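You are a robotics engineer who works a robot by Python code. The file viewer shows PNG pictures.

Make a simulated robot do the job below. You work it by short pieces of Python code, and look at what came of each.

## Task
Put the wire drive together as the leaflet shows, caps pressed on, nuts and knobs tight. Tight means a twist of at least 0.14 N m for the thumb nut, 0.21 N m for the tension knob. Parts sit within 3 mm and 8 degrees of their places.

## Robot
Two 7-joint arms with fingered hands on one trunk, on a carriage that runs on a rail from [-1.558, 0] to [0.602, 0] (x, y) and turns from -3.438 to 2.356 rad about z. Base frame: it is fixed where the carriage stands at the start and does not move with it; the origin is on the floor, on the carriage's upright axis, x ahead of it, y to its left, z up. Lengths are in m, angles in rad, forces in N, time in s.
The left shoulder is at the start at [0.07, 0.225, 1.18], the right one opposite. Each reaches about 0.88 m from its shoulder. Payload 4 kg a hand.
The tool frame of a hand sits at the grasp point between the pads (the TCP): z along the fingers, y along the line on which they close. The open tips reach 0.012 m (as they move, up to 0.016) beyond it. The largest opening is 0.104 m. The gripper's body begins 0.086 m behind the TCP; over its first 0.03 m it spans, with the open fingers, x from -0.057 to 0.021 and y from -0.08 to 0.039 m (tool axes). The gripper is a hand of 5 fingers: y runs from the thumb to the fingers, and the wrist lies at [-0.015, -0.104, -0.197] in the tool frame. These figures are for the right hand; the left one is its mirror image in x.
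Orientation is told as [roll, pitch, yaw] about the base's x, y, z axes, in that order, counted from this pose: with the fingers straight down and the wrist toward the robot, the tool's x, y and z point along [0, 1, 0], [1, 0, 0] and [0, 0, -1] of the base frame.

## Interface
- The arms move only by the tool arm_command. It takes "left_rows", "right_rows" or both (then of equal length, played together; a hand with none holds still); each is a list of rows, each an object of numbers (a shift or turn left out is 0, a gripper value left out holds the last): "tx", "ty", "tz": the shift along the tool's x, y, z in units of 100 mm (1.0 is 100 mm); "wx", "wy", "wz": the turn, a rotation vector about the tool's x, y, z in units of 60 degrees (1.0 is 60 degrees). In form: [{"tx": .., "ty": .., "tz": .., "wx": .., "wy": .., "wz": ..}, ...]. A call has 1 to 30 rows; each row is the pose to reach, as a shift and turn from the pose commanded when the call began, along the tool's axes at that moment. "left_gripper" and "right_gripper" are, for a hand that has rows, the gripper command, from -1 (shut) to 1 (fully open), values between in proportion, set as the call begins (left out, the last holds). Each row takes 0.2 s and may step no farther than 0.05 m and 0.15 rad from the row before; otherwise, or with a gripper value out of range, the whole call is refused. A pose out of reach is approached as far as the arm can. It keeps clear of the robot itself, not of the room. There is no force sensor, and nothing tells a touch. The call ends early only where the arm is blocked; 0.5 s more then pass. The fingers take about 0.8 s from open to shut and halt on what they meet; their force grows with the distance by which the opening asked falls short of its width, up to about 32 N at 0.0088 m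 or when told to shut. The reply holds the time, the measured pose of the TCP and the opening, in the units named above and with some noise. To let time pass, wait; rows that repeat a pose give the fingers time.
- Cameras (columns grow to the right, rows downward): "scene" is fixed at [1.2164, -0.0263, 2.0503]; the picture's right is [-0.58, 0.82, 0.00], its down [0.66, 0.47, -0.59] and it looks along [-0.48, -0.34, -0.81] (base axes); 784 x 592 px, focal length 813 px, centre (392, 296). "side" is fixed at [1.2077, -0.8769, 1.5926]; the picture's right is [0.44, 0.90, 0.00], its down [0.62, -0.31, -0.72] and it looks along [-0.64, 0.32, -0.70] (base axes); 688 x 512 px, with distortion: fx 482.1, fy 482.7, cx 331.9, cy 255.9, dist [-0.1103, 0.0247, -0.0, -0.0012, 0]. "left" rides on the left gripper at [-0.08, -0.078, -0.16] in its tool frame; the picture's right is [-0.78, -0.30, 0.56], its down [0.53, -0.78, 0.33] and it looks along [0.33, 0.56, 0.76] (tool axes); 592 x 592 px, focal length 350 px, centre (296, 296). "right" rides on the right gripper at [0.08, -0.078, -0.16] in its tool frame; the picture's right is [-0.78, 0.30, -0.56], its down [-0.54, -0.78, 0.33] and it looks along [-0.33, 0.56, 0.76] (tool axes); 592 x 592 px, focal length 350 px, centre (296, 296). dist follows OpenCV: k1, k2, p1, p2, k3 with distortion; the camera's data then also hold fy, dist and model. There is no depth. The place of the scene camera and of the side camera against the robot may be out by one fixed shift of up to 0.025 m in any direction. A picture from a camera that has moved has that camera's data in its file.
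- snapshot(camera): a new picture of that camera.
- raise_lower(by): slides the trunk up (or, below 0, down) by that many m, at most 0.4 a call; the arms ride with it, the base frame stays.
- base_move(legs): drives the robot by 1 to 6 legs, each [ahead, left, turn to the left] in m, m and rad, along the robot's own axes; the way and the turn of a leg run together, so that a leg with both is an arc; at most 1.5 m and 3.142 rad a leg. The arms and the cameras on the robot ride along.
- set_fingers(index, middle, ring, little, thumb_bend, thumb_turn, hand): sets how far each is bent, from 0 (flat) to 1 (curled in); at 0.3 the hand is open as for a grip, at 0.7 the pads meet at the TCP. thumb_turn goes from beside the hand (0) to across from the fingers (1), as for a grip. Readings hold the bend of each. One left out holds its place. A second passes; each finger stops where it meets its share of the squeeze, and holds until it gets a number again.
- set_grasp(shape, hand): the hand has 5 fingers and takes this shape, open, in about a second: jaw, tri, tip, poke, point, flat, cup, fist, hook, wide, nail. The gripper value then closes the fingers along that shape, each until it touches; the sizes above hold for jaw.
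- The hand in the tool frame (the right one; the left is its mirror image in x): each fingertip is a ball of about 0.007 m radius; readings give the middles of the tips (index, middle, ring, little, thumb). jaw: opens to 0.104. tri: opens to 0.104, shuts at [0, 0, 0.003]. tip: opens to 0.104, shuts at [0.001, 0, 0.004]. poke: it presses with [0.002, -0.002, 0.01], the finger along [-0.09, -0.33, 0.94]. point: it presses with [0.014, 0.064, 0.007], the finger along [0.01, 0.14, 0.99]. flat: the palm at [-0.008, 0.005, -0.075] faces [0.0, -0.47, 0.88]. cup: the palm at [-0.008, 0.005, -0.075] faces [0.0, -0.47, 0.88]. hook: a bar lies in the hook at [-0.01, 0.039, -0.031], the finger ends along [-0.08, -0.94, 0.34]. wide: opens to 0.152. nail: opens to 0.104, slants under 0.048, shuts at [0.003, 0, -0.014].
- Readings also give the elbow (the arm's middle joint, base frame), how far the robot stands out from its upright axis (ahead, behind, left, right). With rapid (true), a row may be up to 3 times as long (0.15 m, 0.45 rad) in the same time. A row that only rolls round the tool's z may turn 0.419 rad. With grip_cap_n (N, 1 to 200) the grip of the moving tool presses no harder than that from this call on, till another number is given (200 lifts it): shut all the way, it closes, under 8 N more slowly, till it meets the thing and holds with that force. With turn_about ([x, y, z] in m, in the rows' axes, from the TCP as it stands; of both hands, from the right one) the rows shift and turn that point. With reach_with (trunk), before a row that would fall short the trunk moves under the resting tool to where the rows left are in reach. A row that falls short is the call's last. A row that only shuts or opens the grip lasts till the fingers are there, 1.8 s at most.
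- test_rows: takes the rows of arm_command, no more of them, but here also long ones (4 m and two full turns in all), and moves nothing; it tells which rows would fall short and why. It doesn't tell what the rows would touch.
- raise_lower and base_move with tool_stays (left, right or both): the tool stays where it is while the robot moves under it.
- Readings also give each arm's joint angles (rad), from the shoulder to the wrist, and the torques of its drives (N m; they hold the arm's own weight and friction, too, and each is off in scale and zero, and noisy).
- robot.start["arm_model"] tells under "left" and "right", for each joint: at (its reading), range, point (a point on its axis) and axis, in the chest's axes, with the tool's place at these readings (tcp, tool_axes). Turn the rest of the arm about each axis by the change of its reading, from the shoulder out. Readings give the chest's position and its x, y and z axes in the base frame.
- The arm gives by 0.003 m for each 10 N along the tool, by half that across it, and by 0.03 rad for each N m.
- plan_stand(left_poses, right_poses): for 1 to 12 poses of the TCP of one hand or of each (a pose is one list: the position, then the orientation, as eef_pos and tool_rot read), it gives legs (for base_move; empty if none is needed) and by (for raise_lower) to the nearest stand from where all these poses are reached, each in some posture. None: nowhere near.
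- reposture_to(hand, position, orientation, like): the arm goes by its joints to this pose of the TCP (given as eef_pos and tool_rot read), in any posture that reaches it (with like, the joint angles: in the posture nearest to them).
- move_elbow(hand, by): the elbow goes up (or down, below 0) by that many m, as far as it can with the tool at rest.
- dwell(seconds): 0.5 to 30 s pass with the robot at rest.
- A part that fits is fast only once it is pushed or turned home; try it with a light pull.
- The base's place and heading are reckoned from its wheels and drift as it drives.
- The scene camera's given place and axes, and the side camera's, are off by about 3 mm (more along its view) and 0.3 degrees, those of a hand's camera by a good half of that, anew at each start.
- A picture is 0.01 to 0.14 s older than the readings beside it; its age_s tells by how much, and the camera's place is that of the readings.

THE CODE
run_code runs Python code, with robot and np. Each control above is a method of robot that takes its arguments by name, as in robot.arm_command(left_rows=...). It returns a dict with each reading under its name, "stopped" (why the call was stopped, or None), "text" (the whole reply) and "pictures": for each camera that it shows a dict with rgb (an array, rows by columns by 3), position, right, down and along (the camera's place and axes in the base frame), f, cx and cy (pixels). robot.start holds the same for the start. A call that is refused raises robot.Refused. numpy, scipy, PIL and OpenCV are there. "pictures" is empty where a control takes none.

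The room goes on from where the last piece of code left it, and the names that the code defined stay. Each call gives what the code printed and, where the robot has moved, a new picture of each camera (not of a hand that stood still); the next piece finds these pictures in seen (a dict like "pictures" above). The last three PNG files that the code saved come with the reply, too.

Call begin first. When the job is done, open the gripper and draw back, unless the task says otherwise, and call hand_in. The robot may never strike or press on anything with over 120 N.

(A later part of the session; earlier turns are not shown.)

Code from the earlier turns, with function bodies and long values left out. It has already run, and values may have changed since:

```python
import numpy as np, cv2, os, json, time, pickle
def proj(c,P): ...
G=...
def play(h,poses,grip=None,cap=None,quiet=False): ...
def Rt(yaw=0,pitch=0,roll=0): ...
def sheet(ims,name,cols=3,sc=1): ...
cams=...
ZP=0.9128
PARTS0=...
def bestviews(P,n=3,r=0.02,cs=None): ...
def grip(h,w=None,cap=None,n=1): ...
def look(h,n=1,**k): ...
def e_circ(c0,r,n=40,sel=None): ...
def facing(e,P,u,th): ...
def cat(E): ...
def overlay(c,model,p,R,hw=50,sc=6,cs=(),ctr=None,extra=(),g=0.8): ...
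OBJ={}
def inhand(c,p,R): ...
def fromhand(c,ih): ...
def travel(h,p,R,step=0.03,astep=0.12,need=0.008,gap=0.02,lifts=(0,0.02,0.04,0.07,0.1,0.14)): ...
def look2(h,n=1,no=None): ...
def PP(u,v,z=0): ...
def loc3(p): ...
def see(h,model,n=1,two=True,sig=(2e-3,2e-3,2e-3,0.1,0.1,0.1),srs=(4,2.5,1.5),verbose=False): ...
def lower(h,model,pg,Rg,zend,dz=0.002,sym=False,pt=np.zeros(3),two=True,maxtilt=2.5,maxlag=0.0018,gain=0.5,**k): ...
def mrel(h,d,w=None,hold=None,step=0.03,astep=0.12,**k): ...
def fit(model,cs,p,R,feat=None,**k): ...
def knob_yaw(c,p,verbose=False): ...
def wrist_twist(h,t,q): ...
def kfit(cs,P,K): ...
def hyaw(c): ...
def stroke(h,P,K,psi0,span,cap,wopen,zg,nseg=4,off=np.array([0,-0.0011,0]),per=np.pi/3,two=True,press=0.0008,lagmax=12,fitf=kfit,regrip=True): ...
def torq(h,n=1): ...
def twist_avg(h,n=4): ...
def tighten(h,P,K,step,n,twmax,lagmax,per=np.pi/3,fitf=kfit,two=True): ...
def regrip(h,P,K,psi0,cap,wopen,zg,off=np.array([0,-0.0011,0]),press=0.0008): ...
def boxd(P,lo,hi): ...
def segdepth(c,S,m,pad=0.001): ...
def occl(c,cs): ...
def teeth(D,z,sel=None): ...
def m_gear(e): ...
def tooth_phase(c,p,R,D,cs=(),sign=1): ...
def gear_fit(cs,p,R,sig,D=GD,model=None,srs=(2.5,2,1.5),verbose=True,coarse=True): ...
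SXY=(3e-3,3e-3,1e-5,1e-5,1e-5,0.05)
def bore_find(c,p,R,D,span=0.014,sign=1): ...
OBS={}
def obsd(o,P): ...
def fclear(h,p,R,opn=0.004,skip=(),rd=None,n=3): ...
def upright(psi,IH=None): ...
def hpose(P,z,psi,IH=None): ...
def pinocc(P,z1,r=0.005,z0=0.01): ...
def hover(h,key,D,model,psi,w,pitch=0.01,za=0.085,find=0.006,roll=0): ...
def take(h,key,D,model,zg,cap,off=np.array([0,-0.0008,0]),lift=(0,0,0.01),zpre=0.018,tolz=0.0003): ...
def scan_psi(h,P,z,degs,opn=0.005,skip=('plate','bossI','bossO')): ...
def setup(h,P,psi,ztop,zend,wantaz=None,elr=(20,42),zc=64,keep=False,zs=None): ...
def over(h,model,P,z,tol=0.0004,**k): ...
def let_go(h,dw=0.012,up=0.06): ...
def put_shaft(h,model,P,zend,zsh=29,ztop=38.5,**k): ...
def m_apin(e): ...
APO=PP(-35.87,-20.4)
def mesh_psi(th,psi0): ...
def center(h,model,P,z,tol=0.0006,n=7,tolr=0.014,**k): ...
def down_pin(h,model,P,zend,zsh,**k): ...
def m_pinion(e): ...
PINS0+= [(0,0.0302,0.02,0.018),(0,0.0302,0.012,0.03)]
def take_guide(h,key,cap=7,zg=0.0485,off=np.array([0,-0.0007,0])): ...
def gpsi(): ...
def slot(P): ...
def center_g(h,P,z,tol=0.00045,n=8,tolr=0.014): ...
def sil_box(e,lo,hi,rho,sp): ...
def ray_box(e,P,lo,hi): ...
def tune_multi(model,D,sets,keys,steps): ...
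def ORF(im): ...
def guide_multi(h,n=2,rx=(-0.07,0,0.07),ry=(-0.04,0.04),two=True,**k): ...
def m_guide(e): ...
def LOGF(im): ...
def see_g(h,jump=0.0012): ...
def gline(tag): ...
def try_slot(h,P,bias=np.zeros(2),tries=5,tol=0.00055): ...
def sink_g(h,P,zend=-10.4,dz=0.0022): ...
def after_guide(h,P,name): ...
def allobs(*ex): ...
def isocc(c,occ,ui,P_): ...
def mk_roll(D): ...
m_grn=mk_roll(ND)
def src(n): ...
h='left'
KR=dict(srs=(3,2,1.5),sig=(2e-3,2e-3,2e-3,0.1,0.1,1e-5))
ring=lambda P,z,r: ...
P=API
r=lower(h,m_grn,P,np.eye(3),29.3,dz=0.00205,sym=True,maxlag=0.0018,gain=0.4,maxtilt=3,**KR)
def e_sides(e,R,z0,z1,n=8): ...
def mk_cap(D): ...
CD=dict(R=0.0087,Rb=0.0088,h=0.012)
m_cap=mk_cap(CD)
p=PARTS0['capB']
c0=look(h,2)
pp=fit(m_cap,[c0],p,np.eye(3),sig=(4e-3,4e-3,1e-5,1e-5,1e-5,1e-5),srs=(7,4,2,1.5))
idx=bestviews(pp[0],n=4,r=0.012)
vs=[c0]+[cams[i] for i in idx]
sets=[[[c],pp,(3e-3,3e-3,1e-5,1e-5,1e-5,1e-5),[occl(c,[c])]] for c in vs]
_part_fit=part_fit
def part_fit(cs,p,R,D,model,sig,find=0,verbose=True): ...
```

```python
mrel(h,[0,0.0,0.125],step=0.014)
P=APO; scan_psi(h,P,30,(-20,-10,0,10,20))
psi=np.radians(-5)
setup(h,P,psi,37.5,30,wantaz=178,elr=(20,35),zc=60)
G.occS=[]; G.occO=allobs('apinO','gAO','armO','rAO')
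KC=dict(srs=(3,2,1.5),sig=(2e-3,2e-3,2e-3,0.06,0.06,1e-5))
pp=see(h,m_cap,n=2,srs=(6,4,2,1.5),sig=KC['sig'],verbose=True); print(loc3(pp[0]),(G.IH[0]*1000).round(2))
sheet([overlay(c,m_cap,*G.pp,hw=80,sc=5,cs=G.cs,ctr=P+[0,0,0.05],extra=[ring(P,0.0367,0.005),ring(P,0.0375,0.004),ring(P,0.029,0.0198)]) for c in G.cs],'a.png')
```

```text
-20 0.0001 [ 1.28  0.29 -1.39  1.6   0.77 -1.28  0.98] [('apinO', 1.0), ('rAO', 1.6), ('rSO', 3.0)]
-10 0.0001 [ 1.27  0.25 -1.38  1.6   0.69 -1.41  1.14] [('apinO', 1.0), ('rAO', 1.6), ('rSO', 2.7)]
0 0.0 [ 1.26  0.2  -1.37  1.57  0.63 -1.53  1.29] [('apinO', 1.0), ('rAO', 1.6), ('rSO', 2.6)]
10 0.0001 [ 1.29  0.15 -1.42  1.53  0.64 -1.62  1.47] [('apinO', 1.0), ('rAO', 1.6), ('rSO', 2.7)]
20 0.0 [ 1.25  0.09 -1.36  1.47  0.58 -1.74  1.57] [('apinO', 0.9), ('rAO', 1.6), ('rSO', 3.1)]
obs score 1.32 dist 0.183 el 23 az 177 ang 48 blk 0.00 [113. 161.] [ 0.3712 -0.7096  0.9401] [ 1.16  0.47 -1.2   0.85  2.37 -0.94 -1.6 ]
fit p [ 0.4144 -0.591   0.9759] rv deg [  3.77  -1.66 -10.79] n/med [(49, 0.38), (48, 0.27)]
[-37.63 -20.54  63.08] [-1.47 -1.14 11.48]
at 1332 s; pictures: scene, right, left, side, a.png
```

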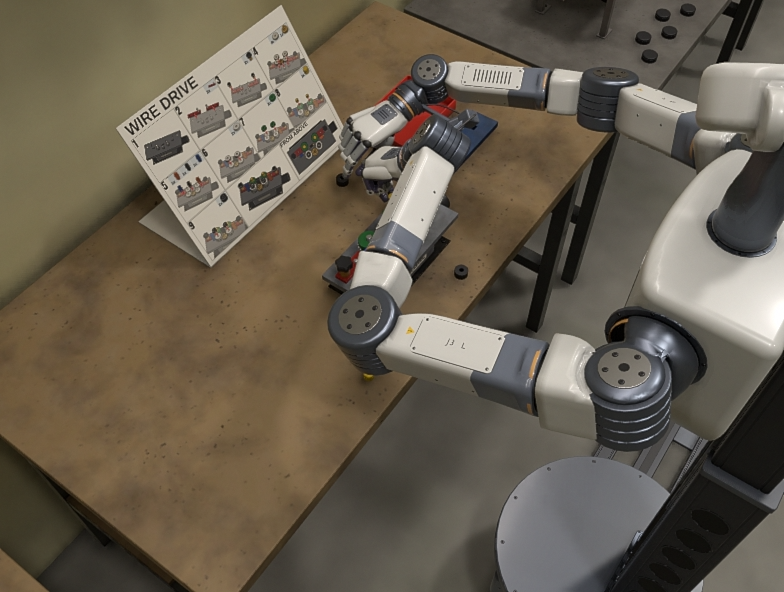

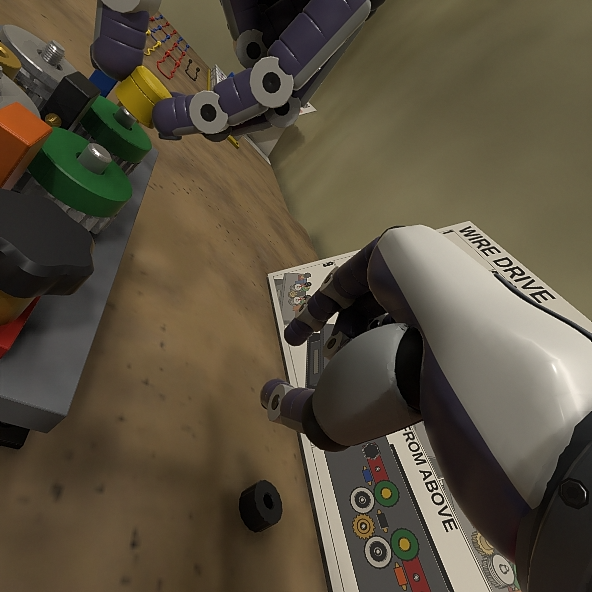

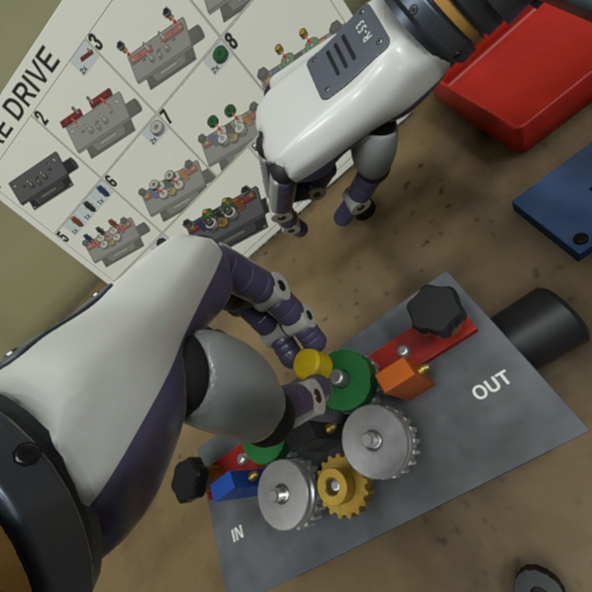

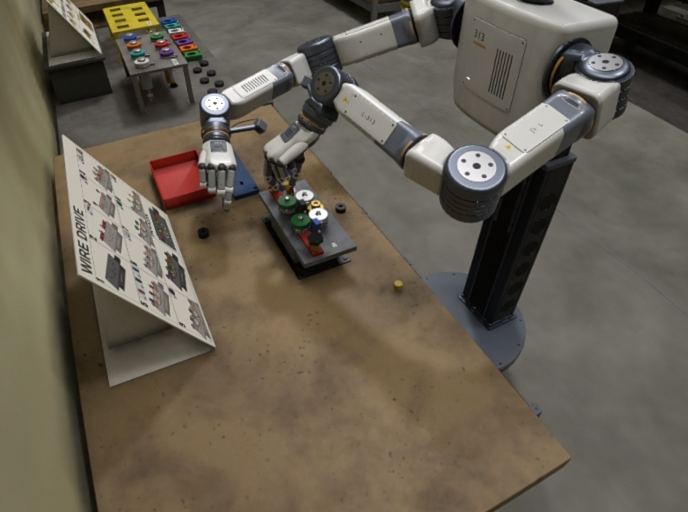

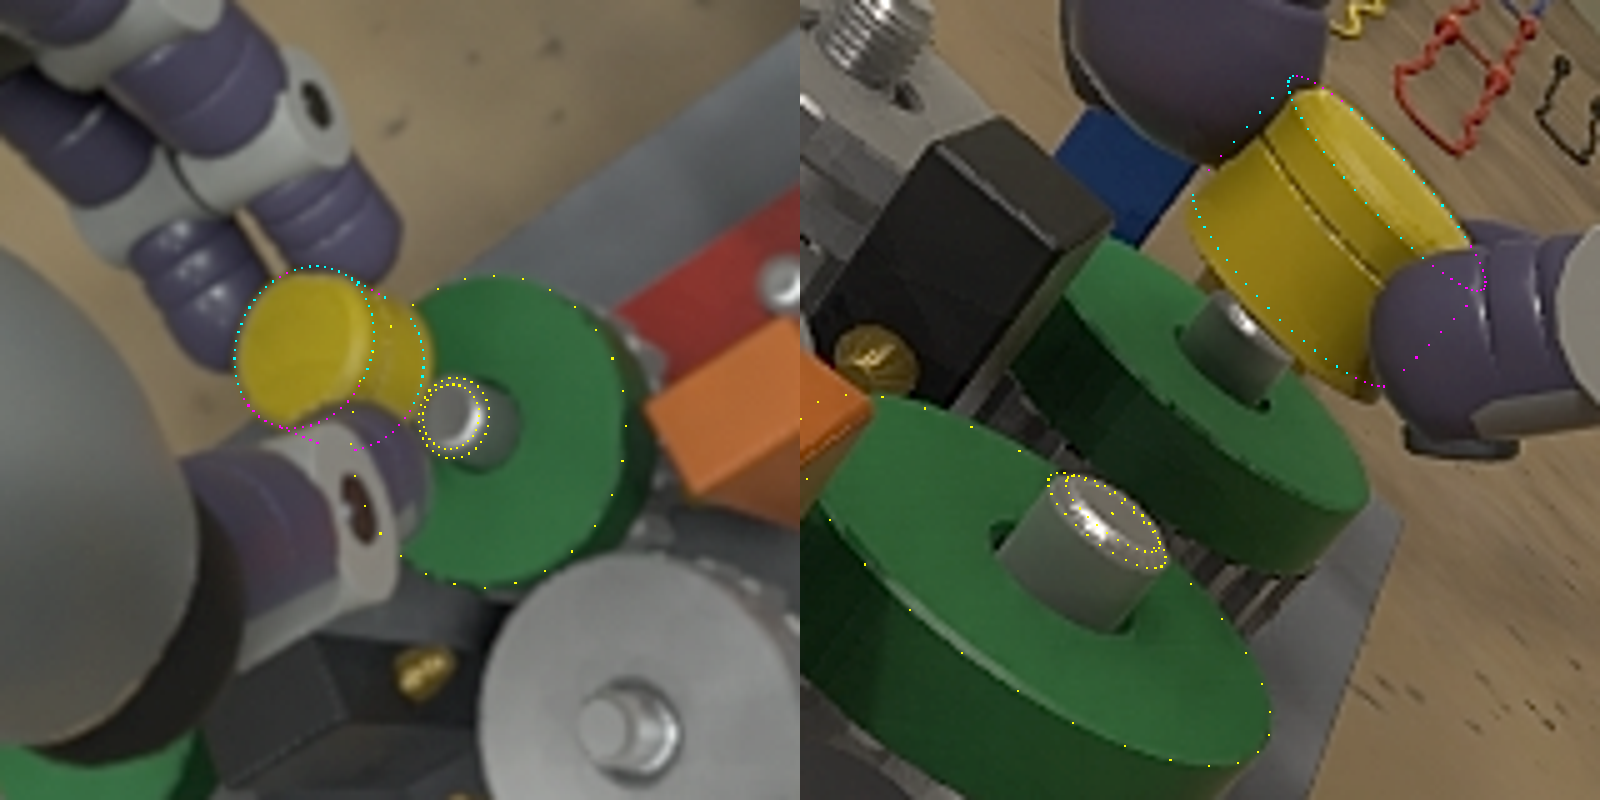

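```python
print(src('edge_obs'))
mrel(h,[0.001,0,ZP+0.045-G.pp[0][2]],step=0.006)
cs=list(look2(h,3)); G.cs=cs
def mk_cap(D):
    def m(e):
        near=lambda P,u:facing(e,P,u,0.2)
        return cat([e_circ((0,0,D['h']),D['R'],56,lambda P,u:~facing(e,P,u,-0.15)),e_circ((0,0,D['zb']),D['Rb'],56,near),e_sides(e,D['Rb'],0.002,D['h']-0.002,6)])
    return m
CD.update(R=0.0086,Rb=0.009,h=0.012,zb=0.0003); m_cap=mk_cap(CD)
pp=fit(m_cap,cs,*fromhand(cs[0],(np.array([-0.0005,-0.0003,0.0132]),G.IH[1])),sig=KC['sig'],srs=(6,4,2,1.5)); print(loc3(pp[0]),(inhand(cs[0],*pp)[0]*1000).round(2))
sheet([overlay(c,m_cap,*pp,hw=50,sc=8,cs=cs,ctr=P+[0,0,0.046],extra=[ring(P,0.0367,0.005),ring(P,0.0375,0.004)]) for c in cs],'a.png')
```

```text
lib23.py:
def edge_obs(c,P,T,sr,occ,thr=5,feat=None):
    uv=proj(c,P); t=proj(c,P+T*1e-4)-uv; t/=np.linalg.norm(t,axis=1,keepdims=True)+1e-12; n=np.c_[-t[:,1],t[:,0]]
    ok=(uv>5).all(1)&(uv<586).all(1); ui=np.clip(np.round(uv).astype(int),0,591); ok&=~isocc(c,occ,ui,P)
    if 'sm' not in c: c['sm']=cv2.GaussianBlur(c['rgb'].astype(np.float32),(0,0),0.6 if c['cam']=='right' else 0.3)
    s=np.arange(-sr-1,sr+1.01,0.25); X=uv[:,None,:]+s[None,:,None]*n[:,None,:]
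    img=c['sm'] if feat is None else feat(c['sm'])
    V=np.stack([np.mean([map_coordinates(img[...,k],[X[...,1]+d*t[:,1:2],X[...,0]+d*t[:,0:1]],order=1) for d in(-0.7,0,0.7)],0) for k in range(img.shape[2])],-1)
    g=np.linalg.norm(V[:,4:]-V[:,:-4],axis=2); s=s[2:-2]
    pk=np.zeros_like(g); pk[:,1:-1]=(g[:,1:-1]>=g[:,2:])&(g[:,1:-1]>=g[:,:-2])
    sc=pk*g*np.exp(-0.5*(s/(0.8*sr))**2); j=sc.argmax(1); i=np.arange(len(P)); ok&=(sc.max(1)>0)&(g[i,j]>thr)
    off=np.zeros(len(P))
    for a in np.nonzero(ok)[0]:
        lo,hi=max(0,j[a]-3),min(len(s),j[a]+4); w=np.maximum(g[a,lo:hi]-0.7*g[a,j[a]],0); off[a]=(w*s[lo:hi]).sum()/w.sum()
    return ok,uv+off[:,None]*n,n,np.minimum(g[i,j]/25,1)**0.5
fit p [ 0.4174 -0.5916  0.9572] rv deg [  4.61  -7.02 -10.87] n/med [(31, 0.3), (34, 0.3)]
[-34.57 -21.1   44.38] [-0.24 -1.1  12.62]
at 1334 s; pictures: scene, left, side, a.png
```

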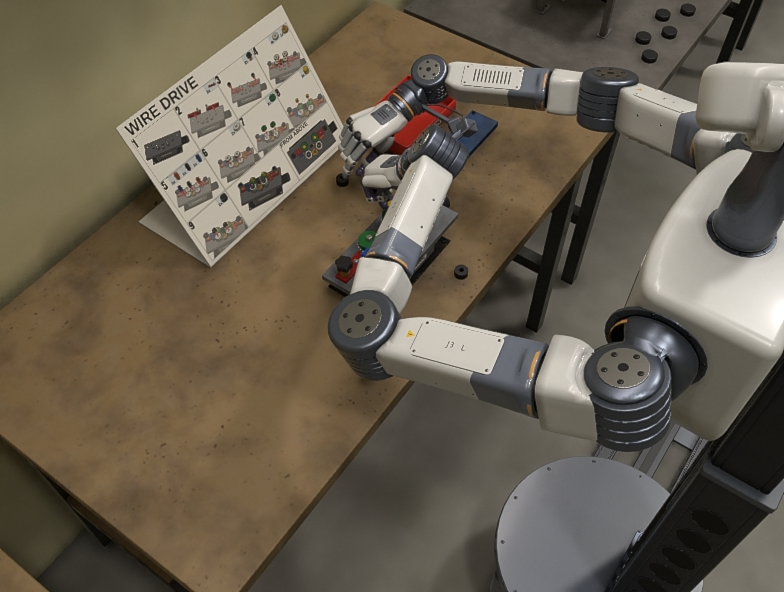

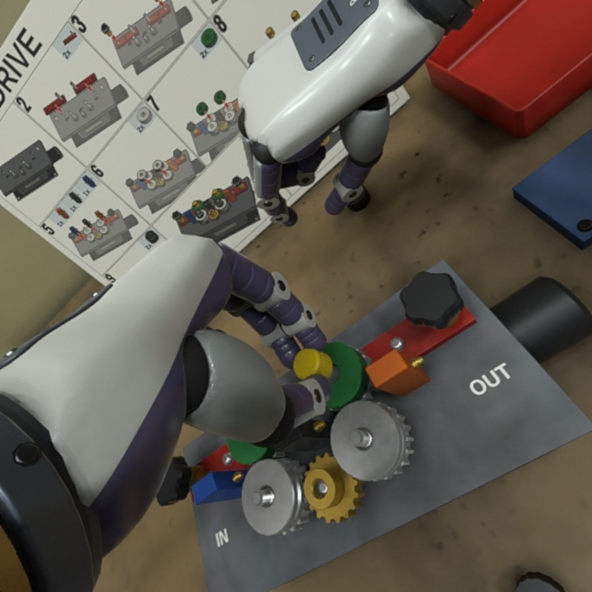

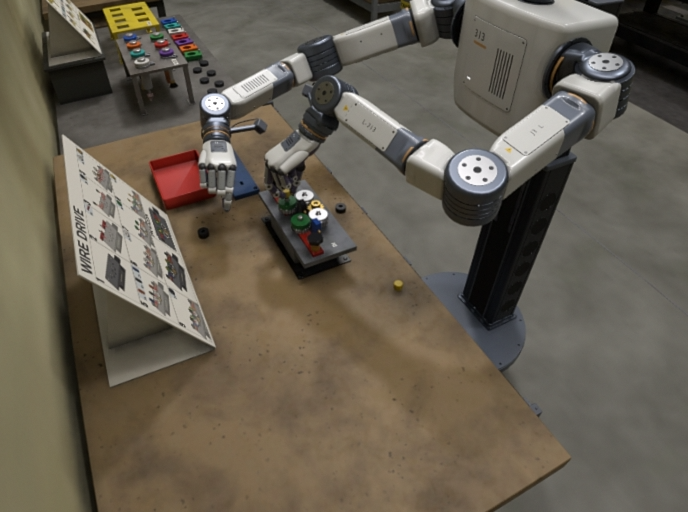

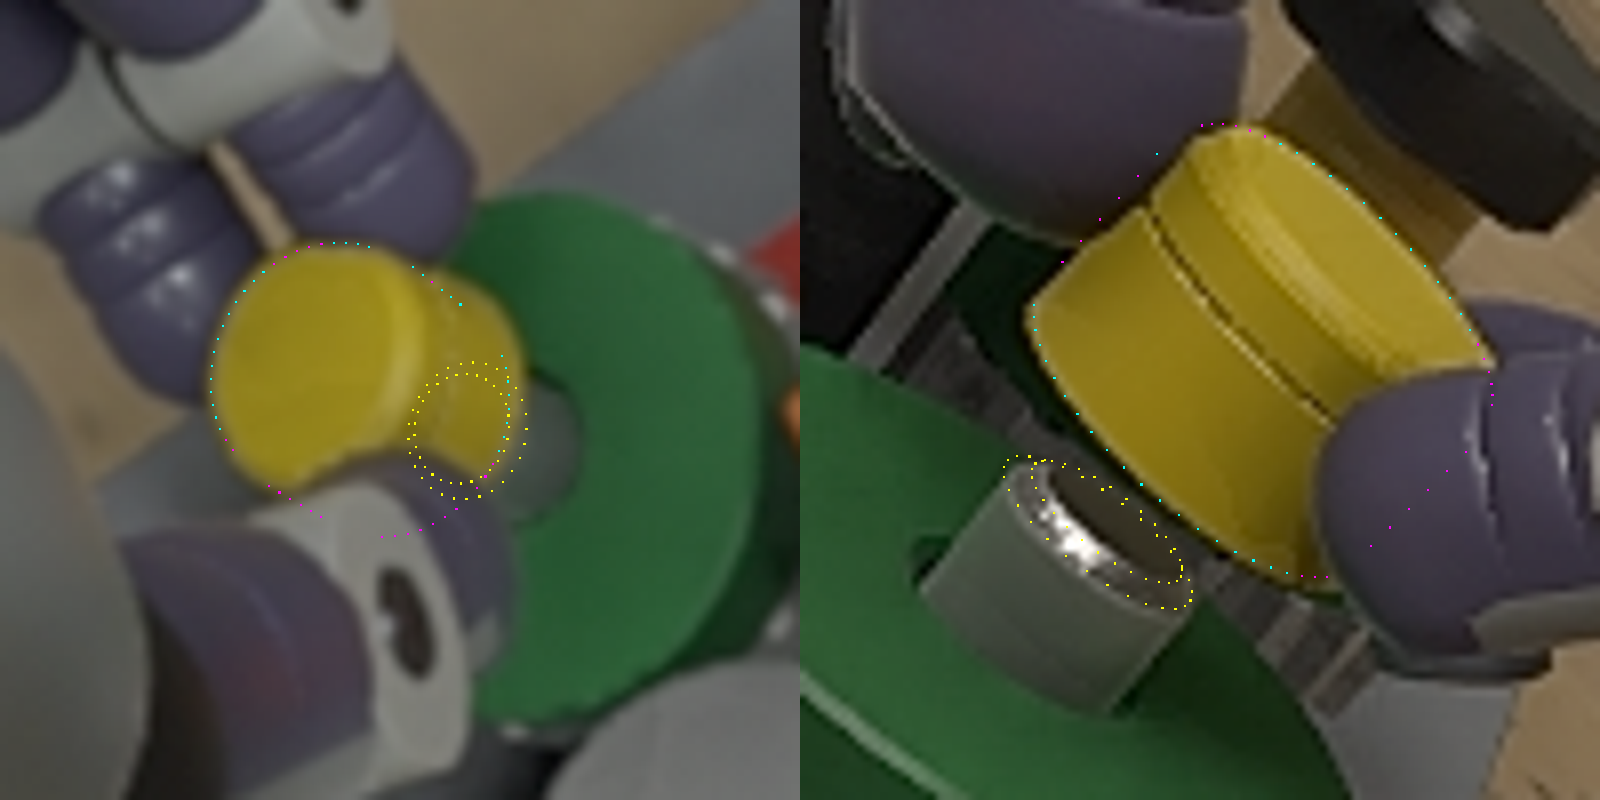

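```python
print(src('occl'));print(src('isocc'));print(src('e_circ'));print(src('facing'))
def mk_cap(D):
    def m(e):
        near=lambda P,u:facing(e,P,u,0.15); el=np.arctan2(e[2],np.hypot(e[0],e[1]))
        L=[e_circ((0,0,D['h']),D['R'],80,lambda P,u:~facing(e,P,u,-0.3)),e_circ((0,0,D['zb']),D['Rb'],80,near),e_sides(e,D['Rb'],0.0015,D['h']-0.002,8)]
        if el<0.7: L.append(e_circ((0,0,D['zs']),D['Rb'],50,lambda P,u:facing(e,P,u,0.5)))
        return cat(L)
    return m
CD.update(R=0.0086,Rb=0.009,h=0.012,zb=0.0003,zs=0.008); m_cap=mk_cap(CD)
ims=[]
for sg in (1e-5,0.05):
    pp=fit(m_cap,cs,PP(-35,-20.4,43.5),np.eye(3),sig=(2e-3,2e-3,2e-3,sg,sg,1e-5),srs=(6,4,2,1.5)); print(loc3(pp[0]),(inhand(cs[0],*pp)[0]*1000).round(2))
    ims+=[overlay(c,m_cap,*pp,hw=40,sc=8,cs=cs,ctr=P+[0,0,0.048]) for c in cs]
sheet(ims,'a.png')
```

```text
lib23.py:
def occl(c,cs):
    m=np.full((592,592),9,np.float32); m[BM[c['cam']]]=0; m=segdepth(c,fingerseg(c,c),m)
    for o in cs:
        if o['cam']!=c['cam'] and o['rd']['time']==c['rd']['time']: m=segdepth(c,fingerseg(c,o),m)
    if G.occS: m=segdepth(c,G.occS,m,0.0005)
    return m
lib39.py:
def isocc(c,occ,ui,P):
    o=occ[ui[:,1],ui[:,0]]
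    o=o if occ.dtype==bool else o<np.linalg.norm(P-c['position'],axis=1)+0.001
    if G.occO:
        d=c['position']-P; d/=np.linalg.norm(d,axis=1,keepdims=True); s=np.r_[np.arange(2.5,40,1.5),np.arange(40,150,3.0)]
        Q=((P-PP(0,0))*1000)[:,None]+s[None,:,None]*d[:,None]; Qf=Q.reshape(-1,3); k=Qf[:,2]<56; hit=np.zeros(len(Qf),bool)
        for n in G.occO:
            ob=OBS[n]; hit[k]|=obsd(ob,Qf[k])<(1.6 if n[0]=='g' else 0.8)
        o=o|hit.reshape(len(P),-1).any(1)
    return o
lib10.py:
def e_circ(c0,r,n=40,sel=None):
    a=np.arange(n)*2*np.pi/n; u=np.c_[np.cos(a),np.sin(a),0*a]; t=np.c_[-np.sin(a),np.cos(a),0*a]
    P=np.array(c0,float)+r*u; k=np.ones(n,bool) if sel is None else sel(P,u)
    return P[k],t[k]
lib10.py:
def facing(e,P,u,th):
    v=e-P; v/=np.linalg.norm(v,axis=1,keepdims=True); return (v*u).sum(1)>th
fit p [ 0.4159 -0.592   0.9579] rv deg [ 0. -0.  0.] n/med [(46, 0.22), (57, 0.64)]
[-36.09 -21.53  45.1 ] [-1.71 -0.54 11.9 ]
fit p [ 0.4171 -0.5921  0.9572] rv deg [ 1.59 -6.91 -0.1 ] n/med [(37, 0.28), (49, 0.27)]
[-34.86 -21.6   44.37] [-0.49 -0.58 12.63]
at 1334 s; pictures: a.png
```

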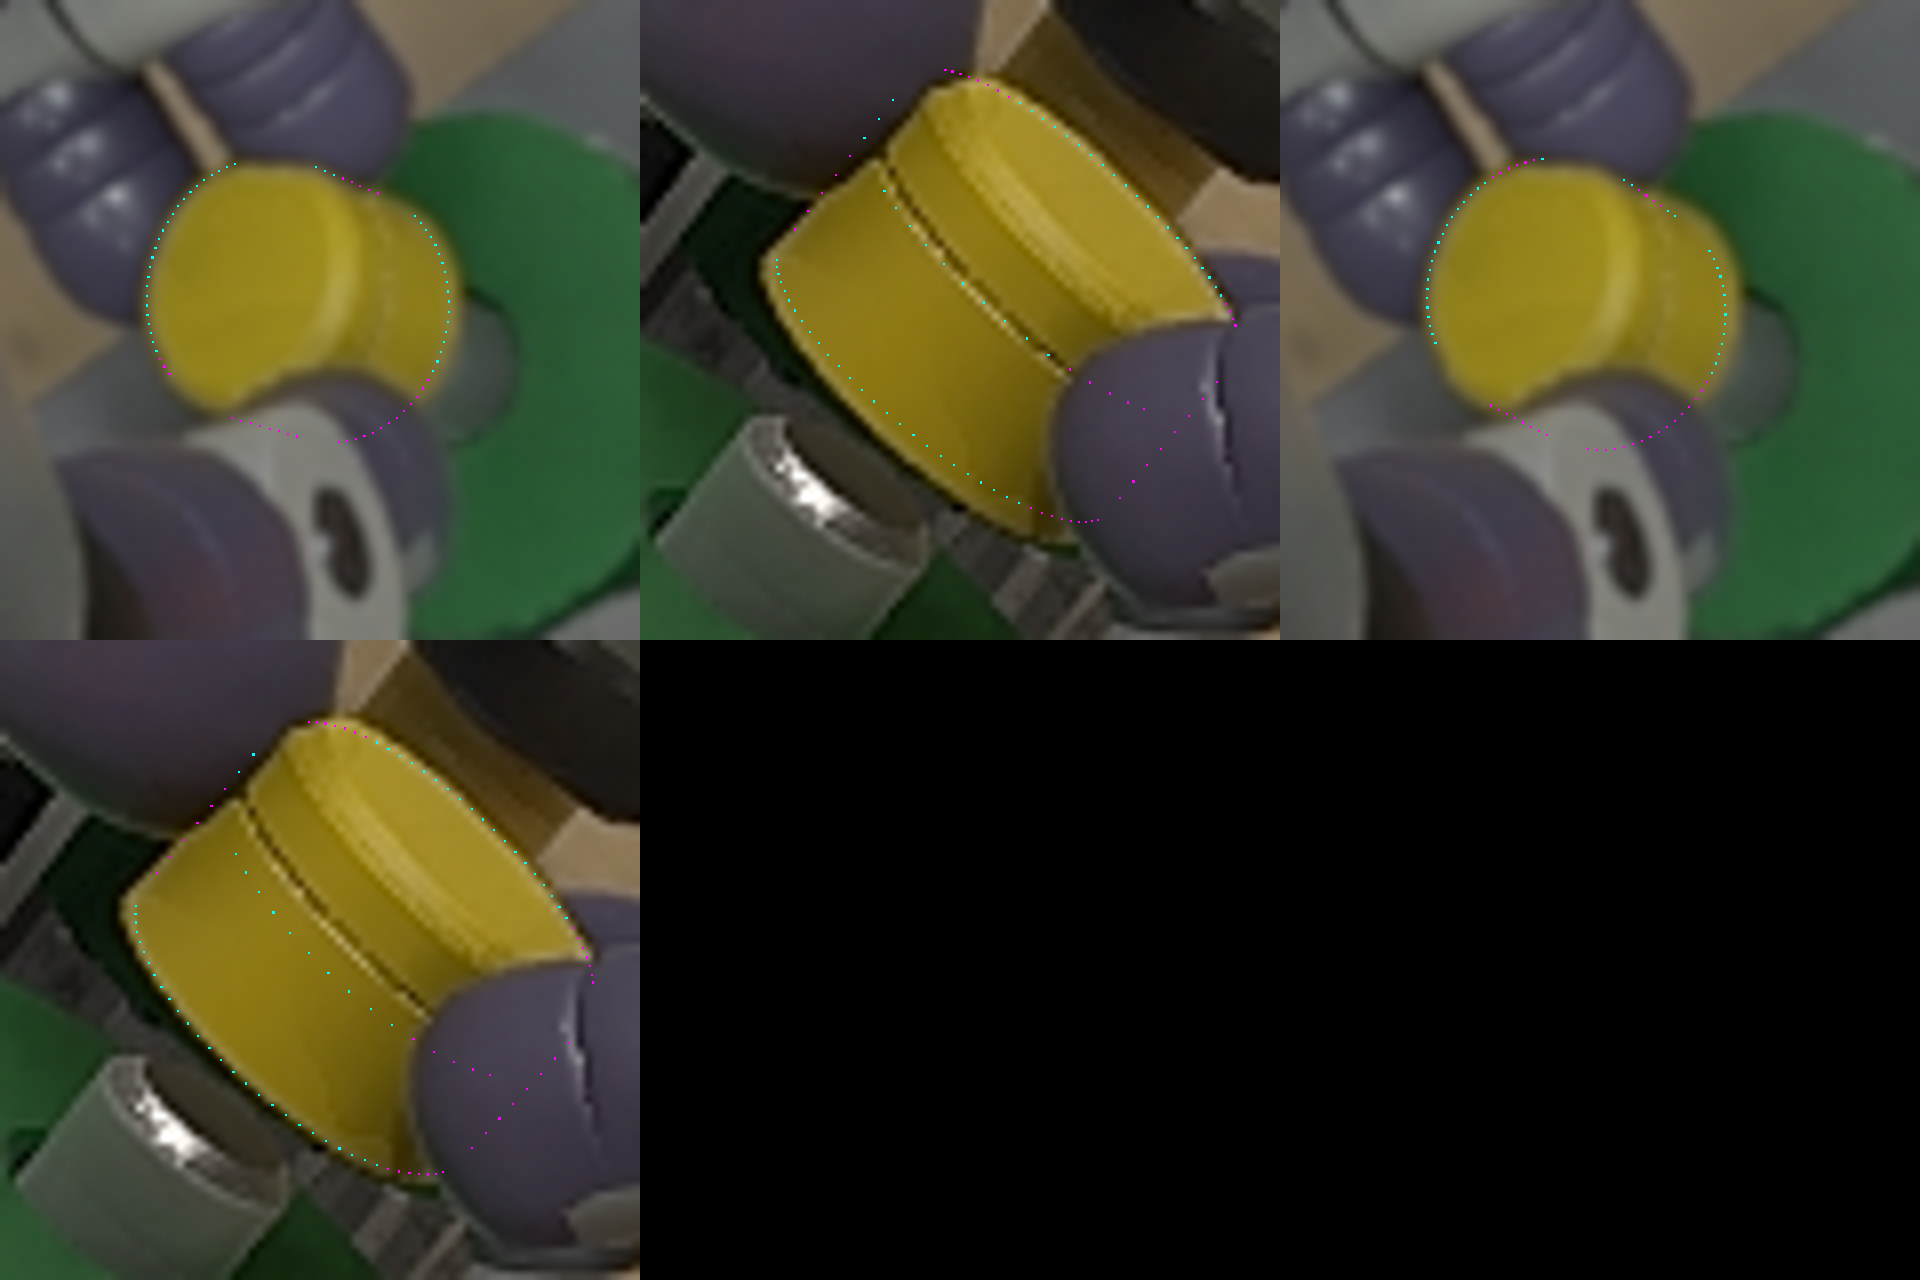

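```python
open('lib42.py','w').write('''
def mk_cap(D):
    def m(e):
        near=lambda P,u:facing(e,P,u,0.15); el=np.arctan2(e[2],np.hypot(e[0],e[1]))
        L=[e_circ((0,0,D['h']),D['R'],80,lambda P,u:~facing(e,P,u,-0.3)),e_circ((0,0,D['zb']),D['Rb'],80,near)]
        if el<0.7: L+=[e_circ((0,0,D['zs']),D['Rb'],50,lambda P,u:facing(e,P,u,0.5)),e_sides(e,D['Rb'],0.001,0.004,4)]
        else: L+=[e_sides(e,D['Rb'],0.0015,D['h']-0.002,8)]
        return cat(L)
    return m
''');exec(open('lib42.py').read())
CD.update(R=0.0086,Rb=0.009,h=0.0129,zb=0.0003,zs=0.009); m_cap=mk_cap(CD)
ims=[]
pp=fit(m_cap,cs,PP(-35.6,-21.2,44.2),np.eye(3),sig=(2e-3,2e-3,2e-3,1e-5,1e-5,1e-5),srs=(3,2,1.5)); print(loc3(pp[0]),(inhand(cs[0],*pp)[0]*1000).round(2))
sets2=[[cs,pp,(2e-3,2e-3,2e-3,0.02,0.02,1e-5),[occl(c,cs) for c in cs]]]
tune_multi(m_cap,CD,sets2,['R','h','Rb','zs'],(0.0002,0.0001))
pp=fit(m_cap,cs,*sets2[0][1],sig=KC['sig'],srs=(2,1.5)); print(loc3(pp[0]),(inhand(cs[0],*pp)[0]*1000).round(2))
sheet([overlay(c,m_cap,*pp,hw=40,sc=9,cs=cs,ctr=P+[0,0,0.048]) for c in cs],'a.png')
```

```text
fit p [ 0.4155 -0.592   0.9571] rv deg [ 0. -0.  0.] n/med [(47, 0.28), (59, 0.51)]
[-36.54 -21.5   44.28] [-2.18 -0.53 12.72]
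{'R': 9.1, 'Rb': 9.0, 'h': 13.1, 'zb': 0.3, 'zs': 9.5} 0.192
fit p [ 0.4156 -0.5914  0.9569] rv deg [ 3.84 -1.18 -0.07] n/med [(46, 0.23), (59, 0.11)]
[-36.42 -20.93  44.11] [-2.11 -1.11 12.89]
at 1334 s; pictures: a.png
```

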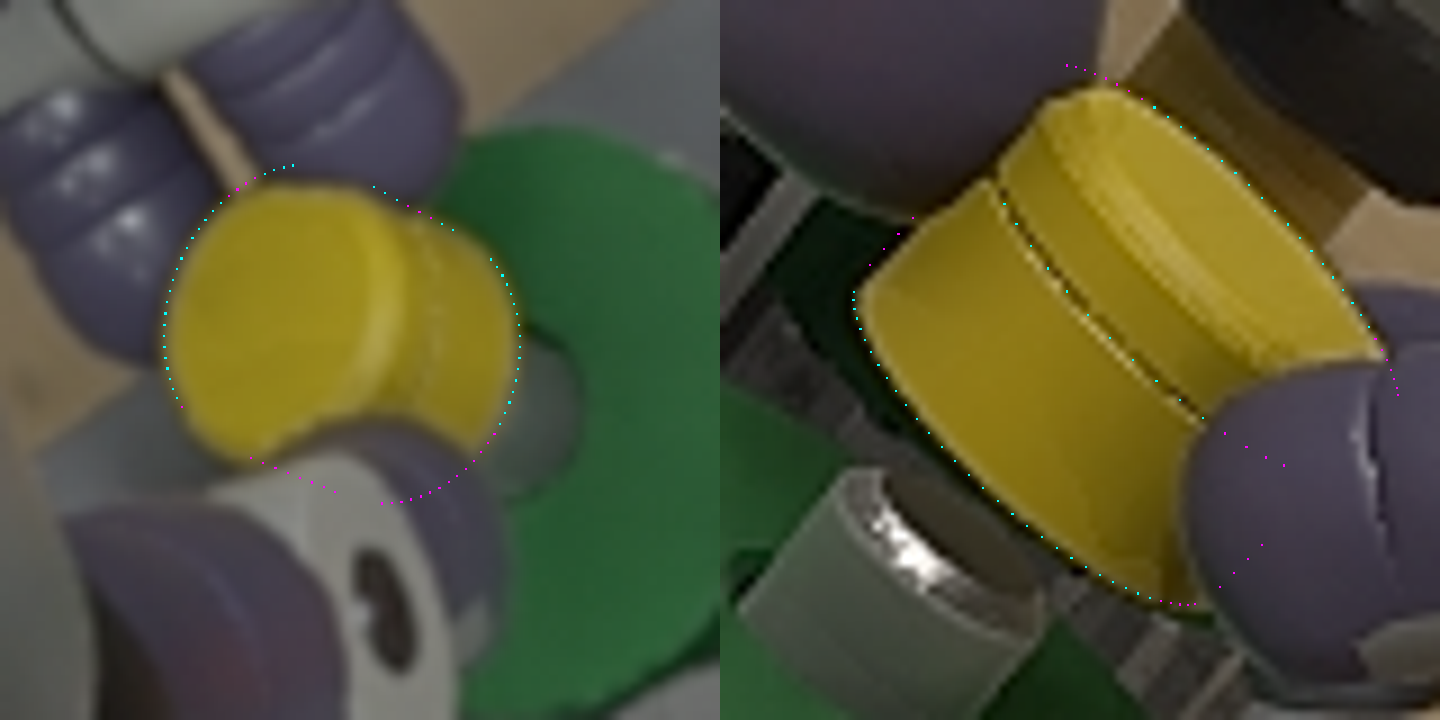

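```python
def fcentre(h,n=6,rt=None):
    F=np.mean([np.array(play(h,[G.cmd[h]])[h+'_fingertips']) for i in range(n)],0) if rt is None else rt
    A=F[[0,1,4],:2]; M=2*(A[1:]-A[0]); b=(A[1:]**2).sum(1)-(A[0]**2).sum(); c=np.linalg.solve(M,b)
    return c*1000,np.linalg.norm(A[0]-c)*1000,F*1000
print(fcentre(h,3))
# table views with shared position, z fixed
def hullmodel(D):
    def m(e):
        el=np.arctan2(e[2],np.hypot(e[0],e[1])); R,H,c=D['R'],D['H'],D['c']
        top=(R-c,H) if el<0.785 else (R,H-c); bot=(R-0.0003,0) if el<0.785 else (R,0.0003)
        return cat([e_circ((0,0,top[1]),top[0],60,lambda P,u:~facing(e,P,u,-0.25)),e_circ((0,0,bot[1]),bot[0],60,lambda P,u:facing(e,P,u,0.2)),e_sides(e,R,0.002,H-0.003,8)])
    return m
HD=dict(R=0.009,H=0.013,c=0.0008); m_h=hullmodel(HD)
pa=PARTS0['capA']; cand=[]
for i,c in enumerate(cams):
    if c['cam'] not in('left','right') or 'rd' not in c: continue
    d=np.linalg.norm(c['position']-pa); uv=proj(c,pa+[0,0,0.007])
    if d<0.45 and (c['along']@(pa-c['position']))>0.1 and 25<uv.min() and uv.max()<567:
        px=c['rgb'][int(uv[1]),int(uv[0])].astype(int)
        if px[0]>px[2]+70 and px[1]>px[2]+60: cand.append((d,i,c['cam'],np.degrees(np.arcsin((c['position']-pa)[2]/d))))
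print(len(cams),len(cand)); print([(round(a,2),b,c,round(e)) for a,b,c,e in sorted(cand)[:40]])
```

```text
(array([-0.6094, -0.3085]), np.float64(14.092794555325787), array([[ -8.6,  11.3,   4. ],
       [  9.7,   9.3,   4.3],
       [ 24.7,  -5.4, -65.6],
       [ 37.5,  -6. , -69.6],
       [ -0.8, -14.4,   2.7]]))
24 2
[(np.float64(0.33), 19, 'left', 58), (np.float64(0.33), 20, 'left', 63)]
at 1335 s; pictures: scene, side
```

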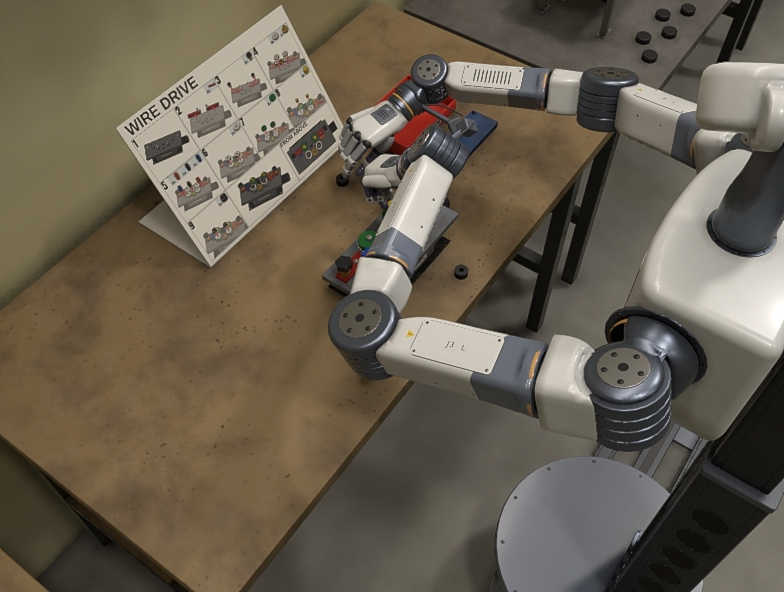

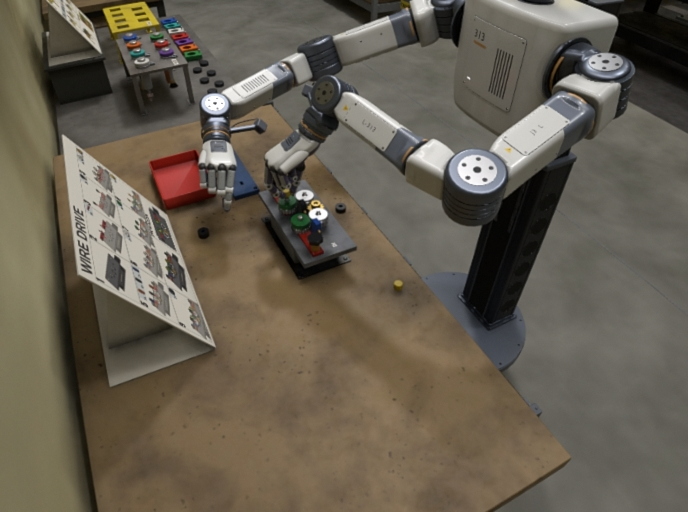

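```python
CD.update(R=0.0088,Rb=0.009,h=0.0131,zb=0.0003,zs=0.0095)
_see=see
G.IH0=None
def see(h,model,n=1,two=True,sig=(2e-3,2e-3,2e-3,0.1,0.1,0.1),srs=(4,2.5,1.5),verbose=False):
    if G.IH0 is None: return _see(h,model,n=n,two=two,sig=sig,srs=srs,verbose=verbose)
    cs=list(look2(h,max(n,2))) if two else [look(h,n)]
    p0,R0=fromhand(cs[0],G.IH); pr=(fromhand(cs[0],(G.IH0,G.IH[1]))[0],R0)
    pp=fit(model,cs,p0,R0,sig=sig,srs=srs,prior=pr,verbose=verbose); G.IH=inhand(cs[0],*pp); G.cs=cs; G.pp=pp
    return pp
G.IH=inhand(cs[0],*pp); G.IH0=np.array([-0.0008,-0.001,0.0134])
for s in (4e-4,2e-4,1e-4):
    pp=see(h,m_cap,sig=(s,1e-3,1e-3,0.05,0.02,1e-5),srs=(3,2,1.5),verbose=True); print(s,loc3(pp[0]),(G.IH[0]*1000).round(2))
sheet([overlay(c,m_cap,*pp,hw=40,sc=9,cs=G.cs,ctr=P+[0,0,0.048]) for c in G.cs],'a.png')
```

```text
fit p [ 0.4159 -0.5914  0.9569] rv deg [ 3.81 -1.82 -0.05] n/med [(47, 0.38), (61, 0.1)]
0.0004 [-36.11 -20.91  44.14] [-1.59 -1.25 12.86]
fit p [ 0.4163 -0.5915  0.9567] rv deg [ 3.96 -2.18 -0.06] n/med [(45, 0.57), (59, 0.11)]
0.0002 [-35.65 -20.95  43.9 ] [-1.12 -1.23 13.15]
fit p [ 0.4166 -0.5914  0.9567] rv deg [ 4.1  -2.34 -0.07] n/med [(43, 0.46), (58, 0.1)]
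0.0001 [-35.39 -20.92  43.85] [-0.88 -1.28 13.25]
at 1335 s; pictures: a.png
```

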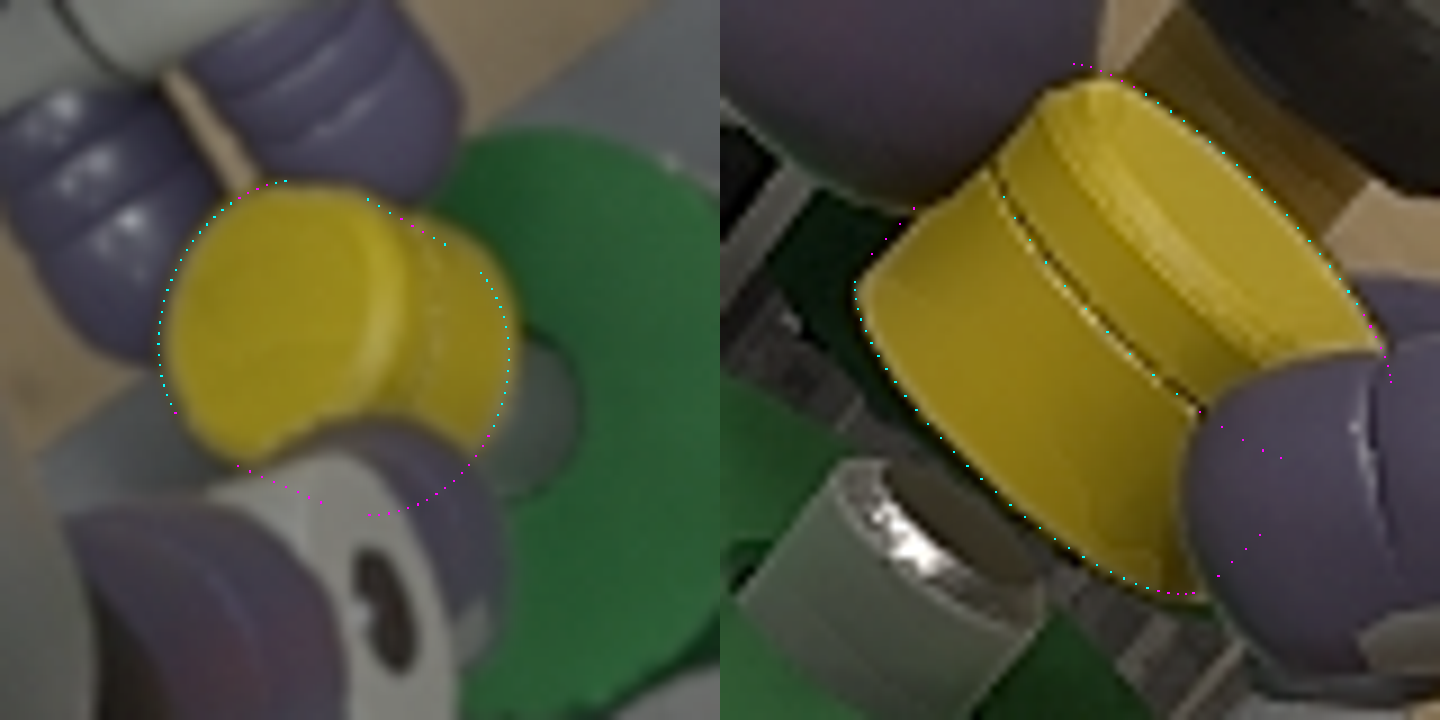

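```python
KC=dict(srs=(3,2,1.5),sig=(4.5e-4,1e-3,1e-3,0.05,0.015,1e-5))
see(h,m_cap,**KC)
ok=center(h,m_cap,P,40.0,tol=0.00045,tolr=0.025,**KC); print(ok)
if ok:
    r=lower(h,m_cap,P,np.eye(3),30.5,dz=0.0012,sym=True,maxlag=0.0022,gain=0.4,maxtilt=4,**KC); print(r)
sheet([overlay(c,m_cap,*G.pp,hw=50,sc=8,cs=G.cs,ctr=P+[0,0,0.040],extra=[ring(P,0.0367,0.005)]) for c in G.cs],'a.png')
```

```text
at [-35.13 -19.99  40.94] err [0.74 0.41 0.94] deg [ 3.33 -1.88 -0.  ] [(45, 0.27), (57, 0.11)] w 0.0109
  at [-37.02 -20.83  41.26] err [-1.15 -0.43  1.26] deg [ 0.41 -0.19 -0.  ] [(45, 0.31), (59, 0.11)] w 0.0109
  at [-36.52 -21.14  40.11] err [-0.65 -0.74  0.11] deg [ 0.42 -0.17 -0.  ] [(46, 0.25), (56, 0.08)] w 0.0109
  at [-35.67 -20.55  39.24] err [ 0.2  -0.15 -0.76] deg [ 0.56 -0.18 -0.  ] [(45, 0.24), (59, 0.11)] w 0.0109
True
  at [-36.18 -20.87  38.05] lag 0.01 deg [ 0.8  -0.04 -0.  ] [(46, 0.27), (59, 0.1)] w 0.0109 F [ 0.3 -0.1 -0.2]
  at [-35.92 -19.49  37.1 ] lag 0.27 deg [ 0.1  -0.54 -0.  ] [(46, 0.27), (60, 0.09)] w 0.0109 F [0.5 0.1 0.4]
  at [-35.79 -20.84  36.25] lag 0.61 deg [ 0.46 -1.13 -0.  ] [(46, 0.3), (60, 0.1)] w 0.0109 F [-0.  -0.1 -0.2]
  at [-35.82 -20.36  35.25] lag 0.81 deg [-0.15 -2.38  0.  ] [(47, 0.29), (62, 0.14)] w 0.0109 F [-0.2  0.9  0.9]
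  at [-35.93 -20.41  34.1 ] lag 0.86 deg [ 0.34 -2.97 -0.  ] [(45, 0.27), (60, 0.12)] w 0.0109 F [ 0.  -0.3 -1. ]
  at [-35.7  -20.47  32.06] lag 0.02 deg [ 0.88 -2.99 -0.  ] [(42, 0.26), (59, 0.09)] w 0.0109 F [-0.  -0.4 -0.5]
  at [-35.67 -20.41  31.02] lag 0.18 deg [ 1.09 -3.03 -0.  ] [(43, 0.29), (60, 0.09)] w 0.0109 F [-0.1  0.1  0.4]
  at [-35.61 -20.38  30.55] lag 0.05 deg [ 1.34 -2.98 -0.  ] [(45, 0.35), (62, 0.08)] w 0.0109 F [0.3 0.4 0.5]
down
at 1341 s; pictures: scene, left, side, a.png
```

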